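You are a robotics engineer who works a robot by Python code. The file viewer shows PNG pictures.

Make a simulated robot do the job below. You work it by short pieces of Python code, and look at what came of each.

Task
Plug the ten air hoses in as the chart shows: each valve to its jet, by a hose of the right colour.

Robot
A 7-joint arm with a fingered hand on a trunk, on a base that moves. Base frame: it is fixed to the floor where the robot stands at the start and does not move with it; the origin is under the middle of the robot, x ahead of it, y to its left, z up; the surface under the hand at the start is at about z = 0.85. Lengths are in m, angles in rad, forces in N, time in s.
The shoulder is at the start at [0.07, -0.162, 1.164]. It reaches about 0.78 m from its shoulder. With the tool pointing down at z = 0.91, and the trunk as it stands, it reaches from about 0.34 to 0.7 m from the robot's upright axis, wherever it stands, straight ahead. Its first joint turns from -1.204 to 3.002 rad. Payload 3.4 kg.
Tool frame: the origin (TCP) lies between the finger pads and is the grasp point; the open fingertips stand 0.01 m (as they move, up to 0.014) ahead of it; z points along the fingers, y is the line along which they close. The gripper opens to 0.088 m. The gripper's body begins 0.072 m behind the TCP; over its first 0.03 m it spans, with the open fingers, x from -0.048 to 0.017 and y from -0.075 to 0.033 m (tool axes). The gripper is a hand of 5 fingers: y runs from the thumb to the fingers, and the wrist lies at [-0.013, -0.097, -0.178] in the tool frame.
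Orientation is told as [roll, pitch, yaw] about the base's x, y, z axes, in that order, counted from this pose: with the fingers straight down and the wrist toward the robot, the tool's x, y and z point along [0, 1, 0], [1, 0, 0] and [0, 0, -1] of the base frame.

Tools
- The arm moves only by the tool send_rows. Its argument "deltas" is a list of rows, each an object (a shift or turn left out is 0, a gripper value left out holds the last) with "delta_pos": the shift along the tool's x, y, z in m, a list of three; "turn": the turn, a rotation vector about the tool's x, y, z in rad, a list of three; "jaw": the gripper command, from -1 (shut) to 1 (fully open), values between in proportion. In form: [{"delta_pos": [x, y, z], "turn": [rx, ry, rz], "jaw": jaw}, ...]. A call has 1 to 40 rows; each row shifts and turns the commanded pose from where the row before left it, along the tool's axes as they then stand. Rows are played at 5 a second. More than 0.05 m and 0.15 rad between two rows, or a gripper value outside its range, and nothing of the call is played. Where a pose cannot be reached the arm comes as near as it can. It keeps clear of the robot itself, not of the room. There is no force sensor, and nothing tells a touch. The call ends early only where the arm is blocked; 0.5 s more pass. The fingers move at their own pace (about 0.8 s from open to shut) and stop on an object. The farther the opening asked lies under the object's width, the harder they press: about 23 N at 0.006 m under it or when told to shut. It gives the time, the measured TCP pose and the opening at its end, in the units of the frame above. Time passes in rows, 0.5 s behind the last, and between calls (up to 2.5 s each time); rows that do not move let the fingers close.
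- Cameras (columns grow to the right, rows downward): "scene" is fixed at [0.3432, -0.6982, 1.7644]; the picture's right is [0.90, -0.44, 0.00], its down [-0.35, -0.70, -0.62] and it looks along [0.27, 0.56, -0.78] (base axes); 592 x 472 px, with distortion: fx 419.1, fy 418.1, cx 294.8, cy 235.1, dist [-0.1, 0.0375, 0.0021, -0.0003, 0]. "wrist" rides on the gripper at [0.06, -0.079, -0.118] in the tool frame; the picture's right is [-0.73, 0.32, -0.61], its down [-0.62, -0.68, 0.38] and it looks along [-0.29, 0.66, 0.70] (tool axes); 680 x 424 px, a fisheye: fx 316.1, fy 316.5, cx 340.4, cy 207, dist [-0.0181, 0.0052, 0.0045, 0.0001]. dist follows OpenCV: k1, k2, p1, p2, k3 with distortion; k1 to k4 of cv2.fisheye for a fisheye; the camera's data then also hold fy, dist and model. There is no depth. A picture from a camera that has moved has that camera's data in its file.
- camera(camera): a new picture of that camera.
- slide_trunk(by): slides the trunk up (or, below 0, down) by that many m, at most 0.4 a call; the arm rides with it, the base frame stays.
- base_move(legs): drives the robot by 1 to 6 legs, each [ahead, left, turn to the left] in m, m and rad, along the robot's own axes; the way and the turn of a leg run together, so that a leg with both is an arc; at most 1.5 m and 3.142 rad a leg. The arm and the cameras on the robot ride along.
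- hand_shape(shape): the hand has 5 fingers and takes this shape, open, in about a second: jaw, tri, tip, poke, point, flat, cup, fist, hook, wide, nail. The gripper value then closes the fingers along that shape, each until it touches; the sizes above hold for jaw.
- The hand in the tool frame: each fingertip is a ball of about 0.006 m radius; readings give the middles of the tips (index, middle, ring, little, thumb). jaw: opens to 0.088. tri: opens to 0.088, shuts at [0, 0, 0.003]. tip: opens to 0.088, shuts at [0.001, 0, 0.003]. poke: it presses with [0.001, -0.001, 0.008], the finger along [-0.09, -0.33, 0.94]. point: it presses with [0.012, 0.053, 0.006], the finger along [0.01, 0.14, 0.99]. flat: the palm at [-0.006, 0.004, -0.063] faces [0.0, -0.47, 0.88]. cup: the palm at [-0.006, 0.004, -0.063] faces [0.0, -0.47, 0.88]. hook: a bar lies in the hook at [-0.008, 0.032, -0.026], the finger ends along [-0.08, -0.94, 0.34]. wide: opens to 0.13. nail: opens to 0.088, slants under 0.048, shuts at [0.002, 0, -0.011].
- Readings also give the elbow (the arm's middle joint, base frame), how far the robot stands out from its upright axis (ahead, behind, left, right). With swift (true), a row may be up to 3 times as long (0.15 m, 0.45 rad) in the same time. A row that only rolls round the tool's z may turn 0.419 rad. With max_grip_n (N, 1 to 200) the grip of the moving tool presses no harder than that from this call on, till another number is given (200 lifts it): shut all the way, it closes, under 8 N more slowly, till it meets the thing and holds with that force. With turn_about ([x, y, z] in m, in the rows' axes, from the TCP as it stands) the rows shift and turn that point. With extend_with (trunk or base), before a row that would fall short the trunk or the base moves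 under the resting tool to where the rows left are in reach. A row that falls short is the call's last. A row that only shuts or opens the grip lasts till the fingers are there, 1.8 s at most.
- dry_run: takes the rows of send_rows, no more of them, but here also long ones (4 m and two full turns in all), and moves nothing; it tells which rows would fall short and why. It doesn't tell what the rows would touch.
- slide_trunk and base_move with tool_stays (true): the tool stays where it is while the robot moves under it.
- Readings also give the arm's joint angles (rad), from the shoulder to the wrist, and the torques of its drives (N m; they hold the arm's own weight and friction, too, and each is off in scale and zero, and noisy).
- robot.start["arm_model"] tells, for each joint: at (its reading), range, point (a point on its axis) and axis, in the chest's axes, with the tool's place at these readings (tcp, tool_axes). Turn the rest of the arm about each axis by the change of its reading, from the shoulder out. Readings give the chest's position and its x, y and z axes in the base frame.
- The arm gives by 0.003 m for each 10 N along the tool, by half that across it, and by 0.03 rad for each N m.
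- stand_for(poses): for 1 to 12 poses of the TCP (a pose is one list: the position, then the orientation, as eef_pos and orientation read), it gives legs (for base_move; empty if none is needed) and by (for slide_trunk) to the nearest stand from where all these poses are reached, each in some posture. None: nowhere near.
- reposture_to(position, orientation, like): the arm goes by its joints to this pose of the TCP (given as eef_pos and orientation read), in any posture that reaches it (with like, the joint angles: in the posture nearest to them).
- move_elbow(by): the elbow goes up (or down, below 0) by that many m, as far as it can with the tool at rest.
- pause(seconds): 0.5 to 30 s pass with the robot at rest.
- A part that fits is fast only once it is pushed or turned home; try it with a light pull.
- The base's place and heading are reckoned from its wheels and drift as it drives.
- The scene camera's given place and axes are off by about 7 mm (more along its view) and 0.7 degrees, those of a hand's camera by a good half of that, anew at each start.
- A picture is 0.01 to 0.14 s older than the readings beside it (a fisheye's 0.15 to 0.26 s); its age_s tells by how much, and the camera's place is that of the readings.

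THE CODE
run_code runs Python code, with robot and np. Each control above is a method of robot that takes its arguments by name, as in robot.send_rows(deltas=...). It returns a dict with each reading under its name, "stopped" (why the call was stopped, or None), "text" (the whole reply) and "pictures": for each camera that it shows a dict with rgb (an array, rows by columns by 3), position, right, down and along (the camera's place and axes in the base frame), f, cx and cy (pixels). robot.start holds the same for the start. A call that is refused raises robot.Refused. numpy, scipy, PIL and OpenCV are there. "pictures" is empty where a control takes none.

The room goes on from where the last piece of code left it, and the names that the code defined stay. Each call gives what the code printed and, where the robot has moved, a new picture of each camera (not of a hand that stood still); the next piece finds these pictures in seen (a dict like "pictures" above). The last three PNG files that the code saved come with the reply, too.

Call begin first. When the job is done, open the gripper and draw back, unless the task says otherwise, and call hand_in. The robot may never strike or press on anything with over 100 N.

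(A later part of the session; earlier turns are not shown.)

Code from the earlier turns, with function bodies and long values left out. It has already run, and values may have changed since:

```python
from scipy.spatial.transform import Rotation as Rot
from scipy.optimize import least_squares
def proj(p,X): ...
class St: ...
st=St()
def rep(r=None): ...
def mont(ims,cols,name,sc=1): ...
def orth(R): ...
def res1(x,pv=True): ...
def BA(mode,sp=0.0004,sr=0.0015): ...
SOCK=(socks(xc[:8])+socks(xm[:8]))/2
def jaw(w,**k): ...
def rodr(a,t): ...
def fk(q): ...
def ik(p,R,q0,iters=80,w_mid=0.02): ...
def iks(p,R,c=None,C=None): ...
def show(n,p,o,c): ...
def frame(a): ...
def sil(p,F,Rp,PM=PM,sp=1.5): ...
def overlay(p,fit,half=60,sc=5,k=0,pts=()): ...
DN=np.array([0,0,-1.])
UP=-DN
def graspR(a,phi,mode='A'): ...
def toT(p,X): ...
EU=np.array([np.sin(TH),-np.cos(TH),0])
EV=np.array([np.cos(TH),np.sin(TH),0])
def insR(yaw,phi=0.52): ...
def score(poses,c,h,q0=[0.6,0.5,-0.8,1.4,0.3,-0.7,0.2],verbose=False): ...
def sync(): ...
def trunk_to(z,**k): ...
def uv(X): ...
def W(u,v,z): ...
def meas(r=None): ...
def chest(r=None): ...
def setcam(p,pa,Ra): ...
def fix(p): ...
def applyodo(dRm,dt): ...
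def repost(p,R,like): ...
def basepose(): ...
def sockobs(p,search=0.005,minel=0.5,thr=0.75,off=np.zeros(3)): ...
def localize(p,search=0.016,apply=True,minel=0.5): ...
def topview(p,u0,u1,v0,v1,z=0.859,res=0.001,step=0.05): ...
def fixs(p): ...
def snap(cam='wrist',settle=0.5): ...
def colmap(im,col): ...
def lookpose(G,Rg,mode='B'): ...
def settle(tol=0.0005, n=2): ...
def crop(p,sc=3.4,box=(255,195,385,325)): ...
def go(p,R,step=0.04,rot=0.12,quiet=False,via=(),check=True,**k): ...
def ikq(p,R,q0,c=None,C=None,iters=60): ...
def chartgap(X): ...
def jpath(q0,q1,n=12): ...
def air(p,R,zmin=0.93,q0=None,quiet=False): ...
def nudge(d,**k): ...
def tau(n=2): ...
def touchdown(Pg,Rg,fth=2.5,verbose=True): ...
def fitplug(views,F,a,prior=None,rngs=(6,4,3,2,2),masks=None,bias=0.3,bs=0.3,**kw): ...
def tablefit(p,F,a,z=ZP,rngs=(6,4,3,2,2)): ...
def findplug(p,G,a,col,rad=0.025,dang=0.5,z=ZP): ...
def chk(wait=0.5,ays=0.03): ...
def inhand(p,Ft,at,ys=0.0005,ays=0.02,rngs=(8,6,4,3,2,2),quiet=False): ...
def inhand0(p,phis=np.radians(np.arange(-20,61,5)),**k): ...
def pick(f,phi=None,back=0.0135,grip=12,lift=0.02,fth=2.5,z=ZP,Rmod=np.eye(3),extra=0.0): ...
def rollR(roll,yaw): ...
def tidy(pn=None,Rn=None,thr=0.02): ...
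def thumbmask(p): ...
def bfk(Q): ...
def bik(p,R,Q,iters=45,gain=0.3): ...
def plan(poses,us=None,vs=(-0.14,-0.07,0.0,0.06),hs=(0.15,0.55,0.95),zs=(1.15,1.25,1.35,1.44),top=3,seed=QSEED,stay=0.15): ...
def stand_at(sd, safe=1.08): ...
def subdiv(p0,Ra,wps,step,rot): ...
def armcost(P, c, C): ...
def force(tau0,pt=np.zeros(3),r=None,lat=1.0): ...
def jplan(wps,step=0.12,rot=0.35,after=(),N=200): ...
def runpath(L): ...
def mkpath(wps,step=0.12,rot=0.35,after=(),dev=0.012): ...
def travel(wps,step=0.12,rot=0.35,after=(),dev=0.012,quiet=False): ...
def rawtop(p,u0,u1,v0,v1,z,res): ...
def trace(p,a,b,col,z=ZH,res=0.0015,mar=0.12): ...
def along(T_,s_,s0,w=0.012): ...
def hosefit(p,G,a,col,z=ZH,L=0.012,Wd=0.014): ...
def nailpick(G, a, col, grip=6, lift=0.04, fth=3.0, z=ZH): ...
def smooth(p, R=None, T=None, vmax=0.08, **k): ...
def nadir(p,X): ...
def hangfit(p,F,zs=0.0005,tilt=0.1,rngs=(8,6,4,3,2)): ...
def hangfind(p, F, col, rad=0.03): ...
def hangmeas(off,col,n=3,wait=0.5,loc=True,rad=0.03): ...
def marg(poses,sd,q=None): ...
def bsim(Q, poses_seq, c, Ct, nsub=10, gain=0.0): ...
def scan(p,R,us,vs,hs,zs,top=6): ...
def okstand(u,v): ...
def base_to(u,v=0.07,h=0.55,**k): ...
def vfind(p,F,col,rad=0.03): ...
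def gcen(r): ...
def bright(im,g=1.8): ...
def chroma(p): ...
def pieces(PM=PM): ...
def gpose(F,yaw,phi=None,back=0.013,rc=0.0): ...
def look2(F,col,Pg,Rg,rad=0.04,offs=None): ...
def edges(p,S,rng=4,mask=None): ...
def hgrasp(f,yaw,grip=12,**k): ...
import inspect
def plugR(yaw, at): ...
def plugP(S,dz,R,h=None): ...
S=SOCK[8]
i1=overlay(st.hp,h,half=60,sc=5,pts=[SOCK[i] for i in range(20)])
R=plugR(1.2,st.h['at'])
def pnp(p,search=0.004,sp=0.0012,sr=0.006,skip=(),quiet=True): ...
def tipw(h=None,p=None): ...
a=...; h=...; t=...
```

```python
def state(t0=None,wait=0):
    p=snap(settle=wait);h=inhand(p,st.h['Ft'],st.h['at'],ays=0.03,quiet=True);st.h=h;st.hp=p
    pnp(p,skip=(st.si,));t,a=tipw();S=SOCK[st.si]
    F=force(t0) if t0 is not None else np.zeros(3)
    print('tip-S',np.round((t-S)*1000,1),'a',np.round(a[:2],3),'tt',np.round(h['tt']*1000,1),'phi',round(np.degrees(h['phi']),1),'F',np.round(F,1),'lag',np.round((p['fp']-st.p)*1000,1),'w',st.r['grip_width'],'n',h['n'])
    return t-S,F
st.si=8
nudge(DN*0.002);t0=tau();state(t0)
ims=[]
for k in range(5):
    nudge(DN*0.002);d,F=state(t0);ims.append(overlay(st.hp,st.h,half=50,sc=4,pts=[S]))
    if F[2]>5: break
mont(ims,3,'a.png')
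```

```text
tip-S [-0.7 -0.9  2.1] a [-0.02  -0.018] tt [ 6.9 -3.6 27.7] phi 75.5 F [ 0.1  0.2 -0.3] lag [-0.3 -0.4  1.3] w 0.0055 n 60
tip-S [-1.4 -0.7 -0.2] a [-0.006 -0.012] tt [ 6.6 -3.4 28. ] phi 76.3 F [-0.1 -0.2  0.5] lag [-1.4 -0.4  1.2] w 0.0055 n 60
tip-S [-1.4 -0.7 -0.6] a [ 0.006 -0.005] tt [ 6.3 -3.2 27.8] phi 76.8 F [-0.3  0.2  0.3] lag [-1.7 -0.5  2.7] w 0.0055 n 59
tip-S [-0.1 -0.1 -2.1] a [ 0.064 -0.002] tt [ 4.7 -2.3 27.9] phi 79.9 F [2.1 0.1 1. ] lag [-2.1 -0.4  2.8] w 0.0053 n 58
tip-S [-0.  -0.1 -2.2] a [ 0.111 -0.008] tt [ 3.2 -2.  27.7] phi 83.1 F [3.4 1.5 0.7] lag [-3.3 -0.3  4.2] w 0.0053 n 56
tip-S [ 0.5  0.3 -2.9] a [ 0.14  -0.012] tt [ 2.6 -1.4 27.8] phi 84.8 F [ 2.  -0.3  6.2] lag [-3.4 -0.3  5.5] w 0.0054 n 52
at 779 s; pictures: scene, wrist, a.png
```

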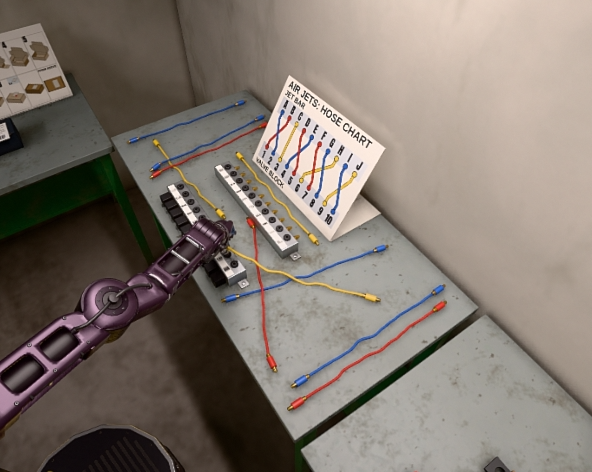

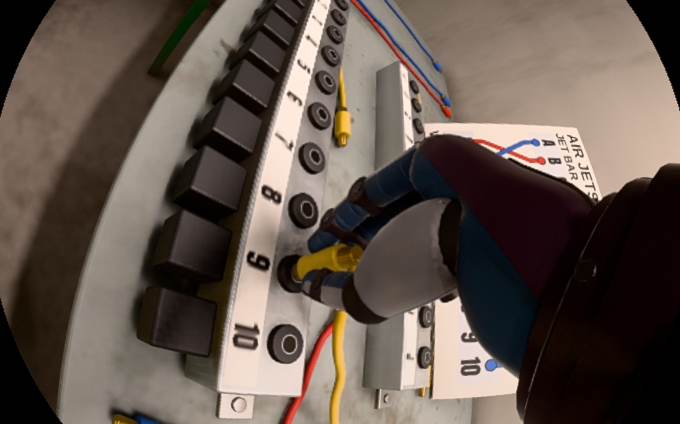

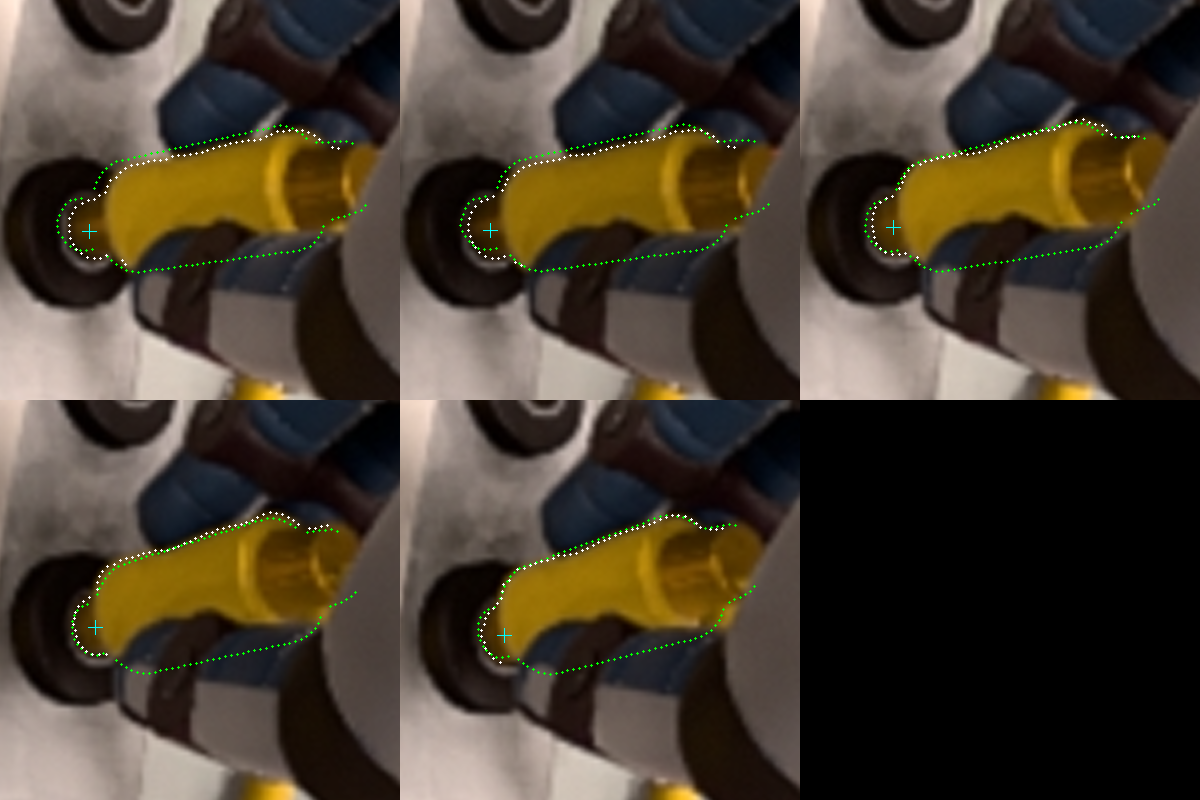

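```python
nudge(np.array([0.003,0.0003,0.0015]));state(t0)
for k in range(3):
    t,a=tipw();G=t-a*0.0255
    e=(S-G)*[1,1,0];print('e',e*1000)
    if np.linalg.norm(e)<0.0006: break
    nudge(e);state(t0)
def ov(half=50,sc=4):
    h=dict(st.h);h['F']=st.hp['fp']+st.hp['fR']@h['Ft'];h['a']=st.hp['fR']@h['at']
    return overlay(st.hp,h,half=half,sc=sc,pts=[SOCK[st.si]])
mont([ov(60,6)],1,'a.png')
```

```text
tip-S [ 0.5  0.5 -3.1] a [ 0.144 -0.004] tt [ 2.5 -1.2 27.5] phi 84.9 F [2.6 0.4 5.4] lag [-6.5 -0.7  3.4] w 0.0054 n 50
e [ 3.1117 -0.5699 -0.    ]
tip-S [-1.3 -0.7 -1.2] a [0.098 0.029] tt [ 3.6 -1.4 24.7] phi 81.9 F [-1.   0.2  2.9] lag [-9.7 -1.4  2.8] w 0.0056 n 51
e [ 3.7851  1.4031 -0.    ]
tip-S [-1.  -0.6 -1.4] a [0.085 0.038] tt [ 4.1 -1.2 24.8] phi 80.7 F [-0.7  1.1  2. ] lag [-13.   -3.    2.9] w 0.0056 n 53
e [ 3.1835  1.6156 -0.    ]
tip-S [-1.1 -0.8 -1.3] a [0.08 0.04] tt [ 4.2 -1.1 24.7] phi 80.4 F [0.4 1.6 1.7] lag [-16.1  -4.8   2.9] w 0.0056 n 53
at 781 s; pictures: scene, wrist, a.png
```

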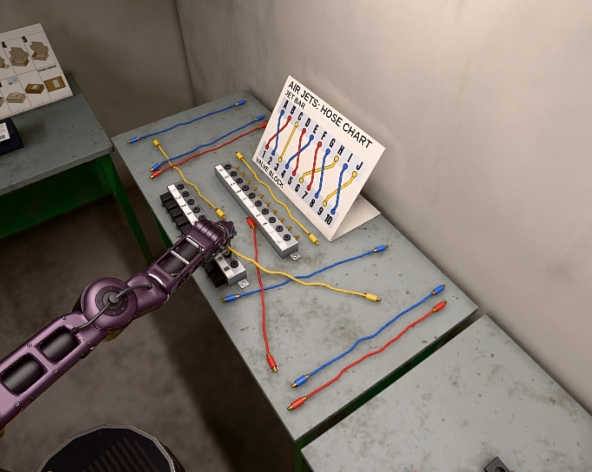

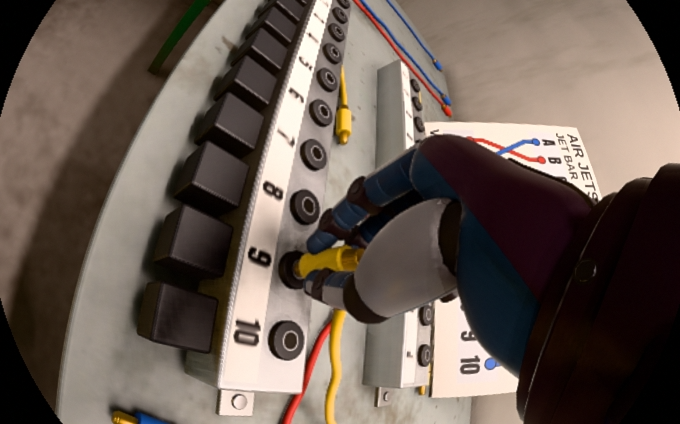

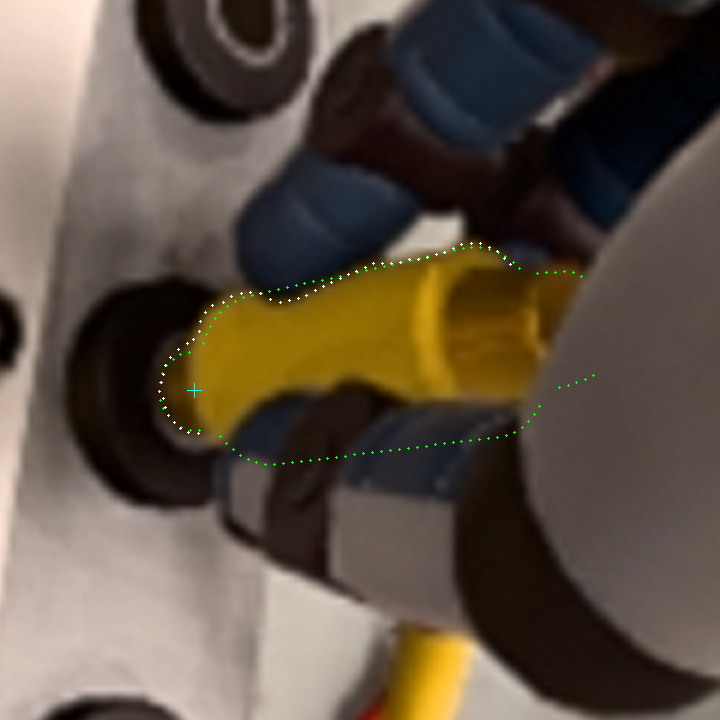

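```python
print(st.r['text']);rep();print(st.p,meas()[0]);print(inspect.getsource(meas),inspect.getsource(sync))
print(robot.dry_run(deltas=[{}])['text'])
```

```text
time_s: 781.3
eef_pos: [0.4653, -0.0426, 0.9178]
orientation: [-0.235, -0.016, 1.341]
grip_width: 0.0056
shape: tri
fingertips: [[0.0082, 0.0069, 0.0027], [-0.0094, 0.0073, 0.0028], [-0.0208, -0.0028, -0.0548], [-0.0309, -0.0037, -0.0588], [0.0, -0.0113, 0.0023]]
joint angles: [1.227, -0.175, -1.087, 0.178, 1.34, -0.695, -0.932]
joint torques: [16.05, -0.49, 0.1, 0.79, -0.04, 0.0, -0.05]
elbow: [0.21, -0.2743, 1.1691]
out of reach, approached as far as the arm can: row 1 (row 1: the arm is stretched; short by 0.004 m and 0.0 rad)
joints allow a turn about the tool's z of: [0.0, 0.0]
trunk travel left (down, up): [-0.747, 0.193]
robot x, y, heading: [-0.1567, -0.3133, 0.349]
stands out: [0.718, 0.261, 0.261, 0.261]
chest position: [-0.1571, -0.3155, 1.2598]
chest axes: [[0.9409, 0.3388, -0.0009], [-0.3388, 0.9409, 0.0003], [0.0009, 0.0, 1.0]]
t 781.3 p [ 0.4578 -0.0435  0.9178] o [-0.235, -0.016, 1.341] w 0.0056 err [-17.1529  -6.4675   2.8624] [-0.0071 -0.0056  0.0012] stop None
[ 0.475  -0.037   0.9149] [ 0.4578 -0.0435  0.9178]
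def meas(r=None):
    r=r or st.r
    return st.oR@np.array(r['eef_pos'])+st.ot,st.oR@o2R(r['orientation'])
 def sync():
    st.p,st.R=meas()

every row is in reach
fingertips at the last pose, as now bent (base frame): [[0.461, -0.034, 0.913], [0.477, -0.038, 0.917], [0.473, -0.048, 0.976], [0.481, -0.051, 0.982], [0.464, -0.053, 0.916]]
at 781 s; pictures: scene, wrist
```

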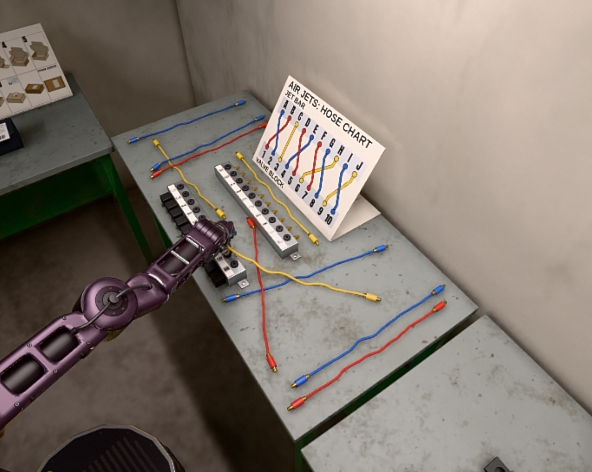

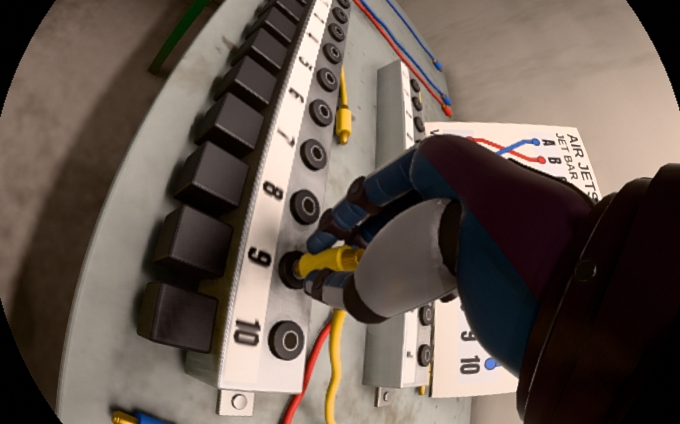

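```python
def nudge(d,rv=None,**k):
    row={'delta_pos':(st.R.T@np.array(d,float)).tolist()}
    if rv is not None: row['turn']=(st.R.T@np.array(rv,float)).tolist()
    st.r=robot.send_rows(deltas=[row],**k);st.p=st.p+np.array(d,float)
    if rv is not None: st.R=Rot.from_rotvec(rv).as_matrix()@st.R
    if 'out of reach' in st.r['text'] or st.r['stopped']:
        sync();raise RuntimeError('short '+str(st.r['stopped'])+st.r['text'][st.r['text'].find('out of reach'):][:120])
sync()
nudge(np.array([-0.001,0,0.006]));nudge(UP*0.014);h=chk(0.5)
print(basepose()[0]@EU,basepose()[0]@EV,basepose()[1])
base_to(0.22,-0.09,0.40,tool_stays=True)
rep();h=chk(0.5);localize(st.hp,search=0.012,minel=0.4);state()
mont([ov(60,6)],1,'a.png')
```

```text
inhand tip [ 4.  -2.7 25.5] ay -0.023 phi 80.6 back 11.1 off [ 0.5 -0.  -0.1] n 56 rms 0.3 w 0.0057
0.2879583358669177 -0.20624020929989945 0.348303457430632
base u,v,h [ 0.225 -0.097  0.397] stop None
t 786.5 p [ 0.4529 -0.0483  0.9404] o [-0.235, -0.019, 1.336] w 0.0048 err [0. 0. 0.] [0. 0. 0.] stop None
inhand tip [ 2.9 -3.  27.2] ay -0.032 phi 80.4 back 12.6 off [-0.4 -0.1  0.1] n 57 rms 0.42 w 0.0049
localize n 7 shift mm [2.1779 2.4232] rot 0.0002 rms mm 0.12
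tip-S [-4.1 -6.  16.4] a [ 0.062 -0.029] tt [ 2.9 -3.  27.2] phi 80.3 F [0. 0. 0.] lag [-0.5  1.1 -2.8] w 0.0049 n 57
at 787 s; pictures: scene, wrist, a.png
```

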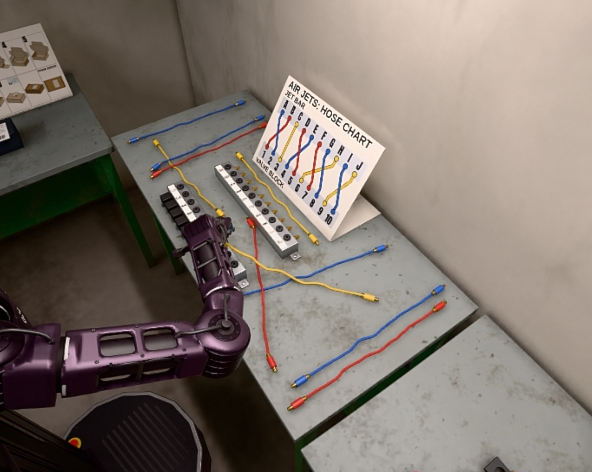

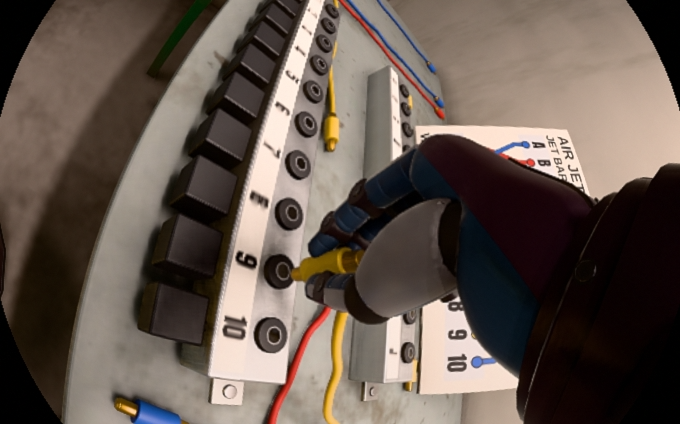

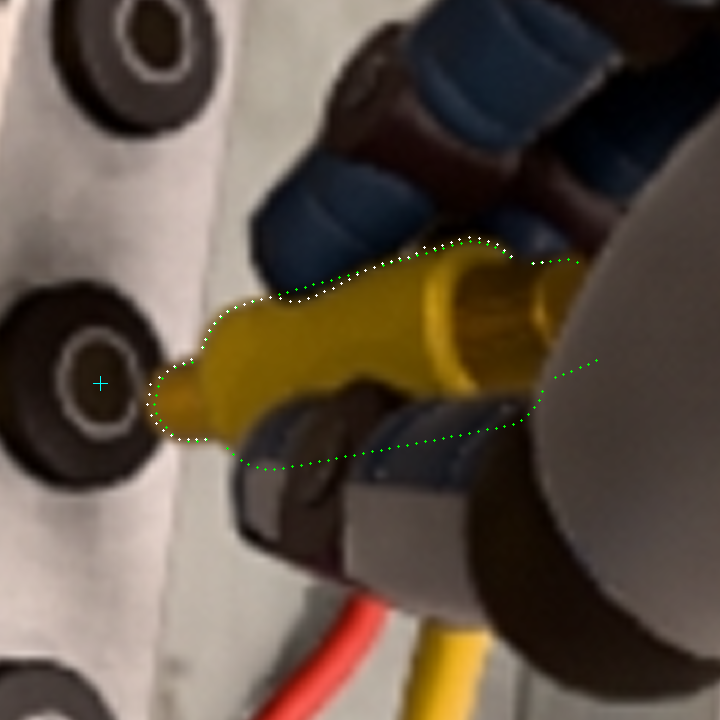

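```python
def align(dz,rot=True):
    t,a=tipw();S=SOCK[st.si]
    rv=np.cross(a,DN) if rot else np.zeros(3)
    Rn=Rot.from_rotvec(rv).as_matrix()
    G=st.hp['fp'];tn=G+Rn@(t-G)
    d=S+UP*dz-tn
    smooth(st.p+d,Rn@st.R,T=1.0) if np.linalg.norm(d)>0.008 else nudge(d,rv)
align(0.005);state(wait=0.5)
align(0.002,False);t0=tau();state(t0)
ims=[ov()]
for k in range(8):
    t,a=tipw();G=t-a*0.0255;e=(S-G)*[1,1,0]*(0.6 if t[2]<S[2]-0.001 else 0)
    nudge(DN*0.002+e);d,F=state(t0);ims.append(ov())
    if F[2]>7: break
mont(ims,3,'a.png')
```

```text
tip-S [-1.1  0.2  6.1] a [ 0.013 -0.009] tt [ 4.1 -3.  26.6] phi 81.0 F [0. 0. 0.] lag [-0.4  1.  -2. ] w 0.0056 n 55
tip-S [-0.5 -0.4  1.6] a [-0.008 -0.012] tt [ 4.5 -3.4 26.7] phi 79.9 F [ 0.4  0.6 -0.8] lag [-0.5  0.8 -2.3] w 0.0056 n 57
tip-S [ 0.1 -0.4 -0.4] a [ 0.003 -0.013] tt [ 4.3 -3.4 27. ] phi 80.4 F [-0.4 -0.8  0.9] lag [-0.2  0.8 -2. ] w 0.0056 n 56
tip-S [-1.2 -0.9 -0.1] a [-0.014  0.   ] tt [ 5.1 -3.7 26.3] phi 79.3 F [-0.5 -0.9  2.2] lag [-0.6  0.5 -0.2] w 0.0056 n 54
tip-S [-1.  -0.7 -0.8] a [ 0.012 -0.004] tt [ 4.4 -3.6 26.2] phi 80.8 F [-0.3 -0.6  3.4] lag [-1.   0.7  0.8] w 0.0057 n 59
tip-S [-0.  -0.  -2.3] a [0.039 0.02 ] tt [ 3.7 -2.8 25.9] phi 82.0 F [-0.5 -0.9  5.6] lag [-0.8  0.8  0.9] w 0.0057 n 56
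tip-S [ 0.9  0.5 -3.6] a [0.069 0.026] tt [ 2.8 -2.4 25.3] phi 83.6 F [-1.5 -2.4  6.3] lag [-1.3  0.9  0.8] w 0.0059 n 51
tip-S [ 1.3  0.7 -4.2] a [0.083 0.026] tt [ 2.4 -2.4 25.3] phi 84.3 F [-2.1 -1.8  7.9] lag [-1.8  1.   2.2] w 0.0059 n 53
at 793 s; pictures: scene, wrist, a.png
```

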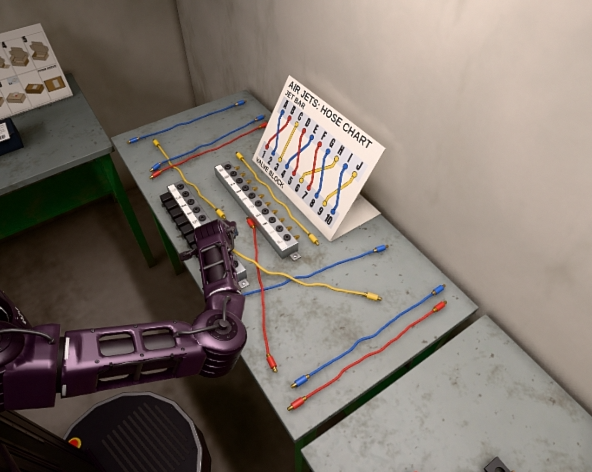

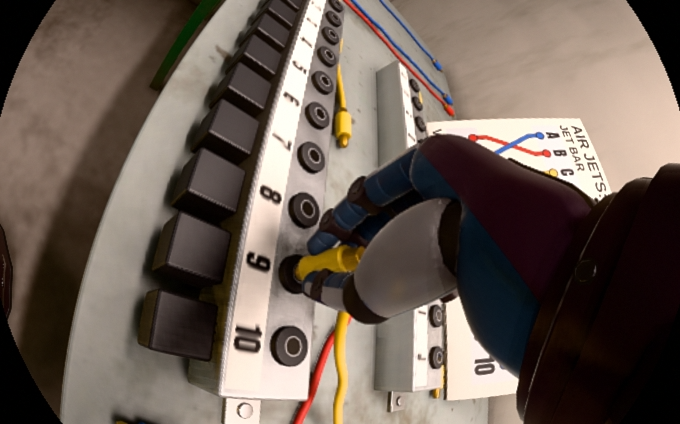

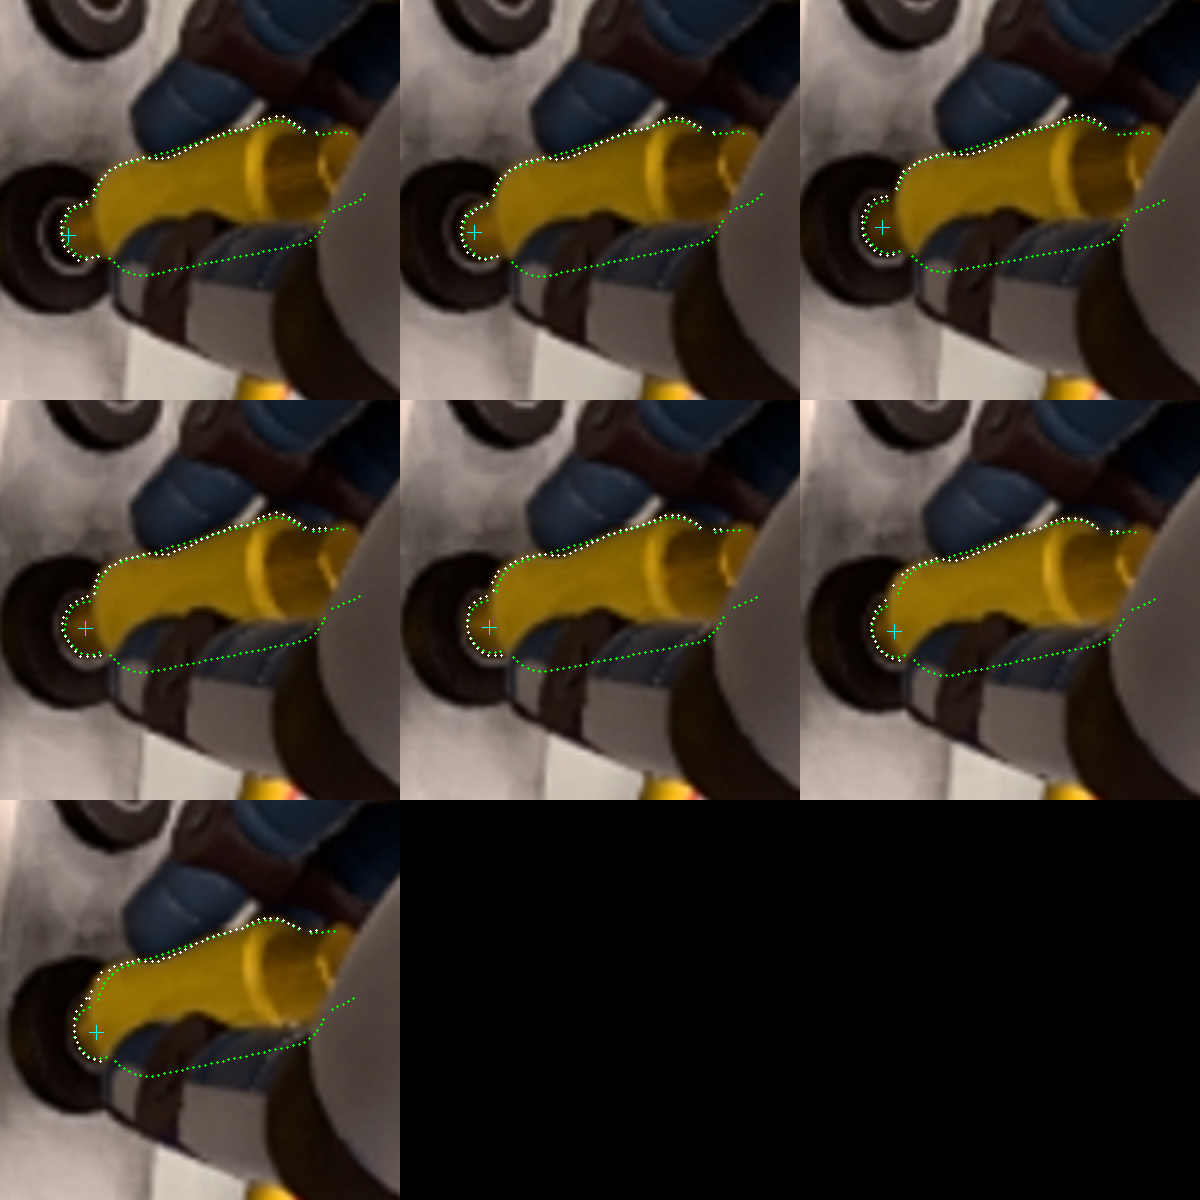

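```python
ims=[]
for k in range(6):
    nudge(DN*0.002+np.array([0.0003,0,0]));d,F=state(t0);print('  z',round((st.hp['fp'][2]-S[2])*1000,1),st.r['fingertips']);ims.append(ov())
    if F[2]>18: break
mont(ims,3,'a.png')
```

```text
tip-S [ 1.8  1.  -4.7] a [0.076 0.041] tt [ 2.3 -2.  25.2] phi 83.7 F [-2.9 -2.8  9.5] lag [-1.8  0.9  3.5] w 0.0058 n 48
  z 20.6 [[0.0072, 0.0065, 0.0034], [-0.0069, 0.0073, 0.0033], [-0.0208, -0.0028, -0.0548], [-0.0309, -0.0037, -0.0588], [-0.0005, -0.012, 0.0021]]
tip-S [ 2.2  1.2 -5.1] a [0.097 0.033] tt [ 2.  -2.2 24.8] phi 85.0 F [-2.8 -2.9 11.8] lag [-2.   1.3  4.7] w 0.0066 n 51
  z 19.7 [[0.0079, 0.0061, 0.0028], [-0.0069, 0.0073, 0.0033], [-0.0208, -0.0028, -0.0548], [-0.0309, -0.0037, -0.0588], [-0.0005, -0.012, 0.0021]]
tip-S [ 2.7  1.1 -5. ] a [0.117 0.031] tt [ 1.3 -2.2 24.6] phi 86.1 F [-3.8 -3.1 13.9] lag [-2.4  1.3  6.4] w 0.0065 n 48
  z 19.5 [[0.0079, 0.0061, 0.0028], [-0.0069, 0.0073, 0.0033], [-0.0208, -0.0028, -0.0548], [-0.0309, -0.0037, -0.0588], [-0.0005, -0.012, 0.0021]]
tip-S [ 3.2  1.  -6.2] a [0.118 0.038] tt [ 1.  -2.1 23.9] phi 86.1 F [-2.9 -1.  14.4] lag [-2.3  1.2  6.5] w 0.0069 n 43
  z 17.6 [[0.0079, 0.0061, 0.0028], [-0.0069, 0.0073, 0.0033], [-0.0208, -0.0028, -0.0548], [-0.0309, -0.0037, -0.0588], [-0.0005, -0.012, 0.0021]]
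tip-S [ 3.2  0.7 -6.2] a [0.117 0.037] tt [ 0.4 -2.5 23.4] phi 86.0 F [-4.3 -1.1 15.5] lag [-3.1  1.4  7.9] w 0.0077 n 41
  z 17.0 [[0.0066, 0.0058, 0.0029], [-0.0083, 0.0061, 0.0024], [-0.0208, -0.0028, -0.0548], [-0.0309, -0.0037, -0.0588], [-0.0005, -0.012, 0.0021]]
tip-S [-1.4 -0.6 -8.3] a [0.012 0.022] tt [ 4.  -4.2 22.3] phi 80.5 F [-4.9 -1.5 12.1] lag [-3.8  0.9  7.4] w 0.0073 n 38
  z 14.5 [[0.0066, 0.0058, 0.0029], [-0.0083, 0.0061, 0.0024], [-0.0208, -0.0028, -0.0548], [-0.0309, -0.0037, -0.0588], [-0.0002, -0.0136, 0.0027]]
at 797 s; pictures: scene, wrist, a.png
```

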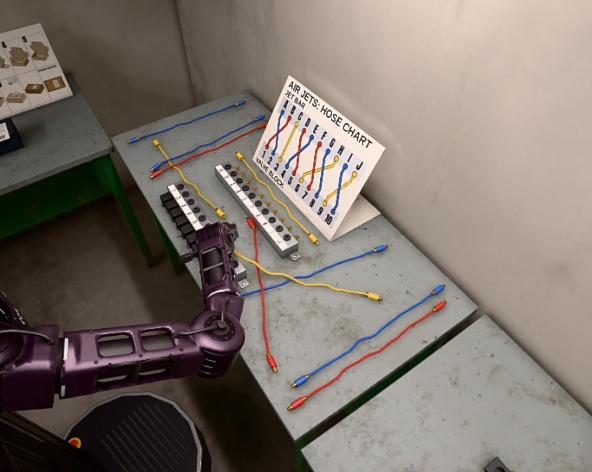

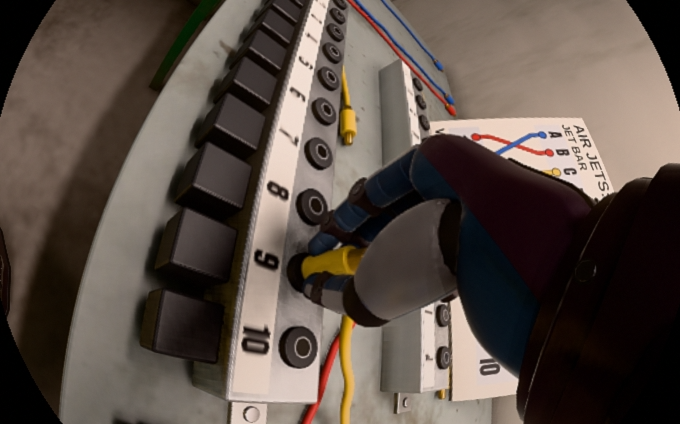

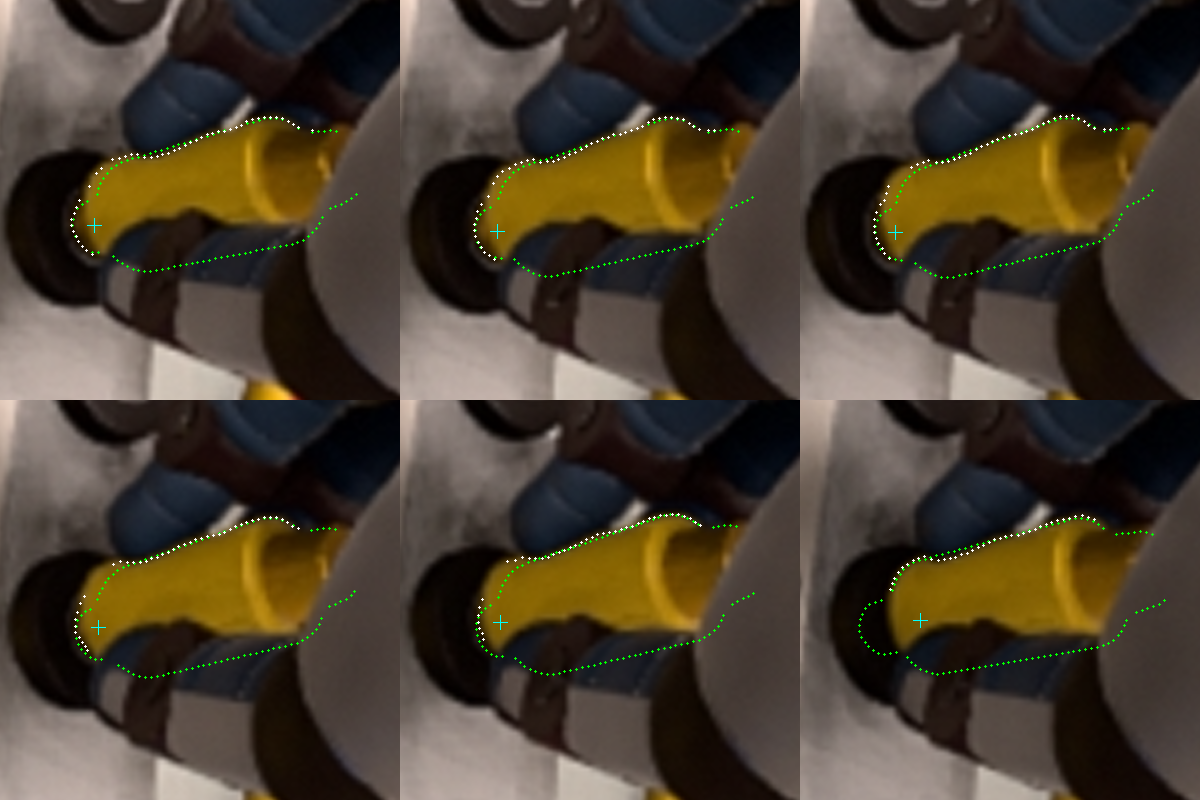

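```python
ims=[]
st.r=robot.send_rows(deltas=[{'jaw':-1}],max_grip_n=20);state(t0)
for k in range(5):
    nudge(DN*0.0015);d,F=state(t0);print('  z',round((st.hp['fp'][2]-S[2])*1000,1),st.r['fingertips']);ims.append(ov())
    if F[2]>24: break
mont(ims,3,'a.png')
```

```text
tip-S [ -0.    0.4 -11.7] a [0.015 0.029] tt [ 2.4 -3.3 23.8] phi 80.6 F [-5.  -1.4 10.6] lag [-4.5  1.5  5.3] w 0.0063 n 38
tip-S [  0.2  -1.2 -11.1] a [0.07  0.013] tt [ 2.4 -3.1 22.4] phi 83.8 F [-8.1 -5.5 14.4] lag [-4.1 -0.2  5.9] w 0.0053 n 40
  z 11.4 [[0.007, 0.0061, 0.0027], [-0.01, 0.0046, 0.0021], [-0.0208, -0.0028, -0.0548], [-0.0309, -0.0037, -0.0588], [-0.0007, -0.0112, 0.0022]]
tip-S [ -0.3  -1.6 -10.5] a [0.069 0.014] tt [ 2.7 -3.5 21.5] phi 83.7 F [-7.7 -6.6 16.3] lag [-4.1 -0.4  7.2] w 0.0053 n 37
  z 11.2 [[0.0089, 0.0048, 0.0044], [-0.01, 0.0046, 0.0021], [-0.0208, -0.0028, -0.0548], [-0.0309, -0.0037, -0.0588], [0.0006, -0.0113, 0.0023]]
tip-S [ -0.1  -1.2 -10.9] a [0.072 0.013] tt [ 2.1 -3.3 21.7] phi 83.8 F [-8.8 -6.6 18.2] lag [-4.6 -0.1  8.4] w 0.0052 n 39
  z 11.0 [[0.0072, 0.0058, 0.0033], [-0.01, 0.0046, 0.0021], [-0.0208, -0.0028, -0.0548], [-0.0309, -0.0037, -0.0588], [-0.0004, -0.0113, 0.0018]]
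tip-S [ -0.1  -1.  -11.1] a [0.068 0.016] tt [ 2.1 -3.3 21.6] phi 83.6 F [-8.9 -6.3 19.4] lag [-4.5  0.1  9.6] w 0.0053 n 38
  z 10.7 [[0.0072, 0.0058, 0.0033], [-0.01, 0.0046, 0.0021], [-0.0208, -0.0028, -0.0548], [-0.0309, -0.0037, -0.0588], [-0.0004, -0.0113, 0.0018]]
tip-S [ -0.6  -0.8 -10.7] a [0.049 0.017] tt [ 2.5 -3.4 21. ] phi 82.5 F [-9.1 -6.5 22.7] lag [-4.5  0.2 11. ] w 0.0054 n 38
  z 10.5 [[0.0072, 0.0058, 0.0033], [-0.01, 0.0046, 0.0021], [-0.0208, -0.0028, -0.0548], [-0.0309, -0.0037, -0.0588], [-0.0004, -0.0113, 0.0018]]
at 800 s; pictures: scene, wrist, a.png
```

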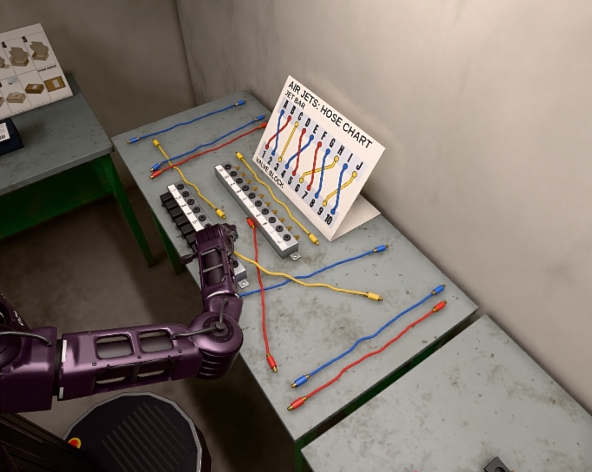

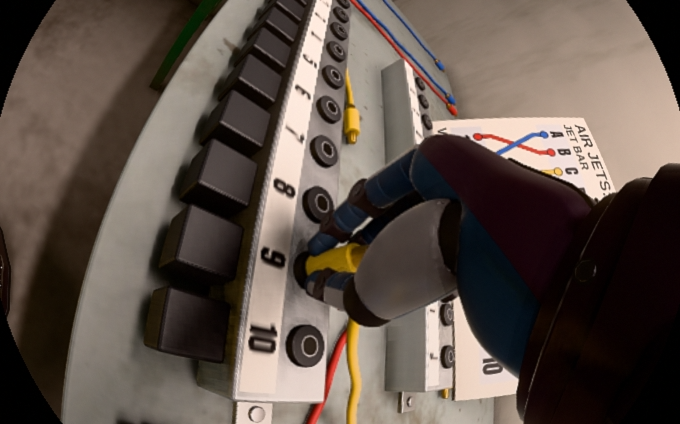

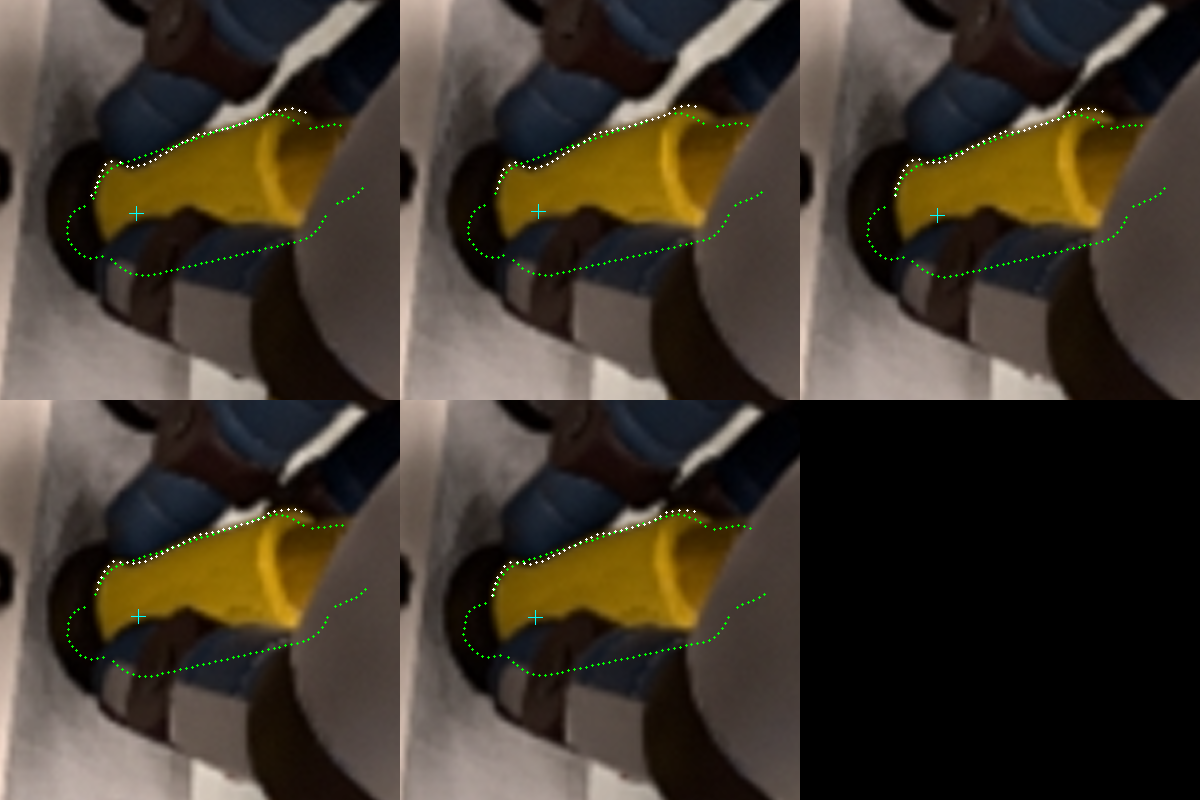

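```python
ims=[]
nudge(np.array([-0.003,0,0.008]),max_grip_n=12);state(t0);print('  z',round((st.hp['fp'][2]-S[2])*1000,1))
for k in range(5):
    nudge(UP*0.0015);d,F=state(t0);print('  z',round((st.hp['fp'][2]-S[2])*1000,1));ims.append(ov())
    if F[2]<-4: break
mont(ims,3,'a.png')
```

```text
tip-S [  0.5   0.2 -12.2] a [0.047 0.011] tt [ 4.6 -2.8 22.9] phi 82.4 F [ 1.  -3.3 12.5] lag [1.1 0.3 3.7] w 0.0051 n 39
  z 11.2
tip-S [ -1.1  -0.6 -10.8] a [0.027 0.017] tt [ 4.5 -3.5 21.3] phi 81.4 F [-0.8 -2.9  7.3] lag [-0.1  0.2  2. ] w 0.0057 n 39
  z 11.1
tip-S [ -1.   -0.7 -10.9] a [0.031 0.016] tt [ 4.4 -3.4 21.6] phi 81.6 F [ 0.5 -1.6  5.2] lag [-0.2  0.1  0.7] w 0.0054 n 39
  z 11.2
tip-S [ -1.1  -0.6 -10.9] a [0.028 0.014] tt [ 4.4 -3.5 21.7] phi 81.5 F [ 0.6 -1.4  2. ] lag [-0.2  0.3 -0.7] w 0.0053 n 40
  z 11.4
tip-S [ -1.2  -0.6 -10.8] a [0.025 0.014] tt [ 4.5 -3.4 21.9] phi 81.4 F [ 0.2 -1.2  0.2] lag [-0.2  0.2 -1.9] w 0.0053 n 39
  z 11.6
tip-S [ -1.6  -0.6 -10.5] a [0.005 0.012] tt [ 4.8 -3.3 21.7] phi 80.3 F [ 0.1 -0.8 -1.5] lag [-0.3  0.  -3.2] w 0.0051 n 39
  z 11.9
at 803 s; pictures: scene, wrist, a.png
```

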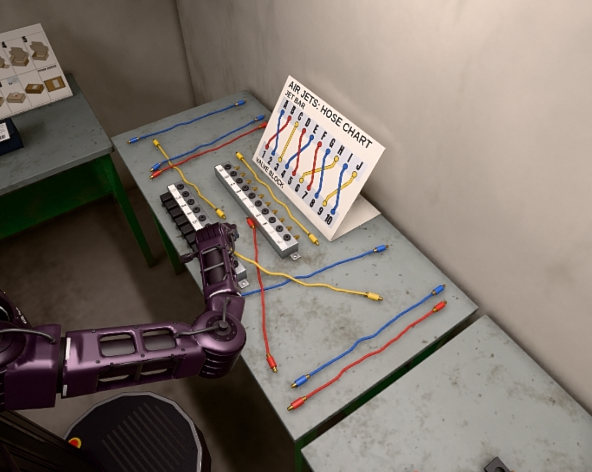

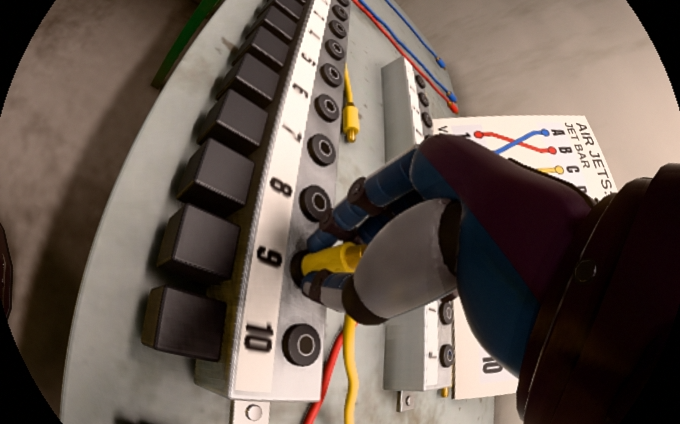

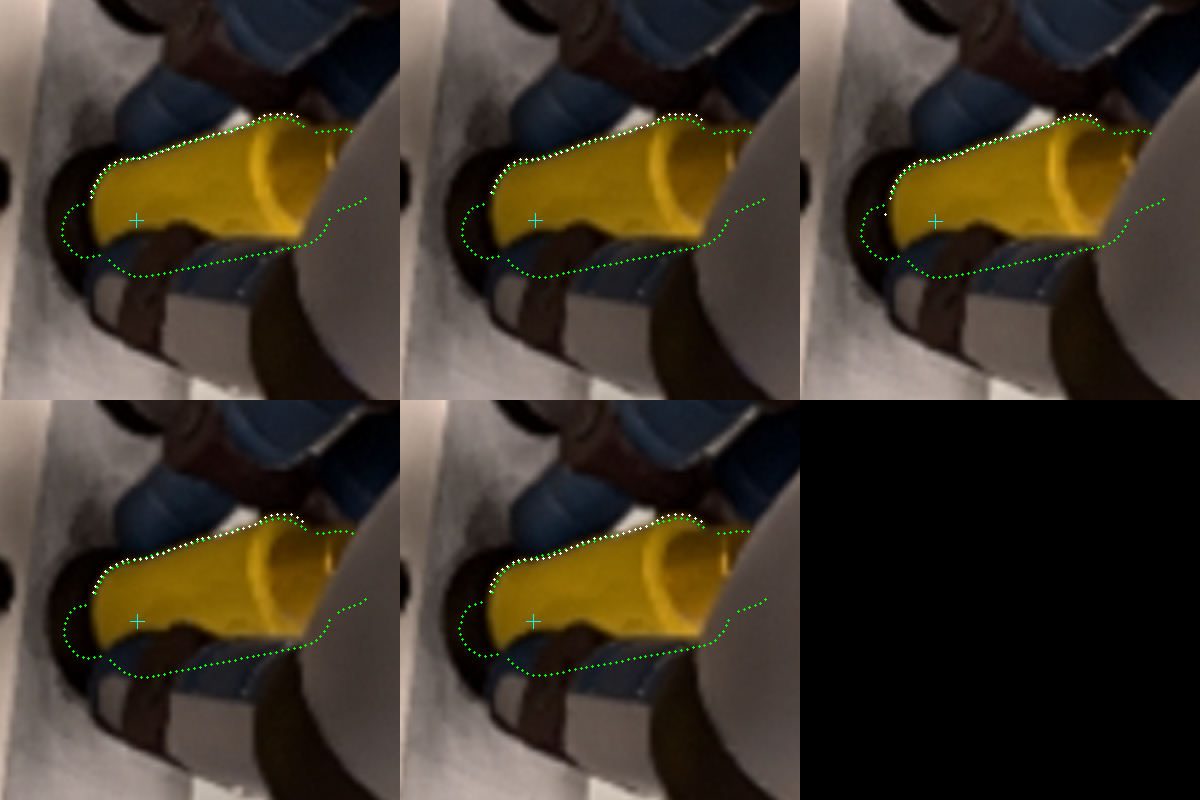

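```python
ims=[]
for k in range(4):
    nudge(UP*0.0015);d,F=state(t0);print('  z',round((st.hp['fp'][2]-S[2])*1000,1));ims.append(ov())
    if F[2]<-5: break
nudge(DN*0.0015*(k+1));state(t0)
jaw(0.035)
p1=snap();pnp(p1,skip=(8,))
smooth(st.p+UP*0.03-st.R[:,2]*0.02,T=2)
p2=snap();pnp(p2,skip=(8,))
f=fitplug([p1,p2],S+UP*0.001,DN,masks=[thumbmask(p1),thumbmask(p2)])
print((f['F']-S)*1000,f['a'],f['n'],f['rms'])
mont(ims[-1:]+[overlay(p1,f,50,4,0,[S]),overlay(p2,f,50,4,1,[S])],3,'a.png')
```

```text
tip-S [ -1.6  -0.8 -10.4] a [0.01  0.009] tt [ 4.8 -3.3 21.9] phi 80.7 F [-1.9 -2.4 -2.4] lag [-0.3 -0.1 -4.5] w 0.0052 n 40
  z 12.1
tip-S [ -1.5  -0.7 -10.3] a [0.011 0.009] tt [ 4.9 -3.3 22.1] phi 80.7 F [-1.3 -2.2 -6.3] lag [-0.2 -0.1 -5.7] w 0.0051 n 41
  z 12.4
tip-S [ -1.6  -0.5 -10.1] a [-0.     0.011] tt [ 5.2 -3.3 22.1] phi 80.1 F [-2.2 -2.6 -1.4] lag [ 0.   0.1 -2.4] w 0.005 n 40
[-0.7986 -0.1991  0.2371] [-0.0299 -0.0298 -0.9991] 143 0.3580250439924263
at 809 s; pictures: scene, wrist, a.png
```

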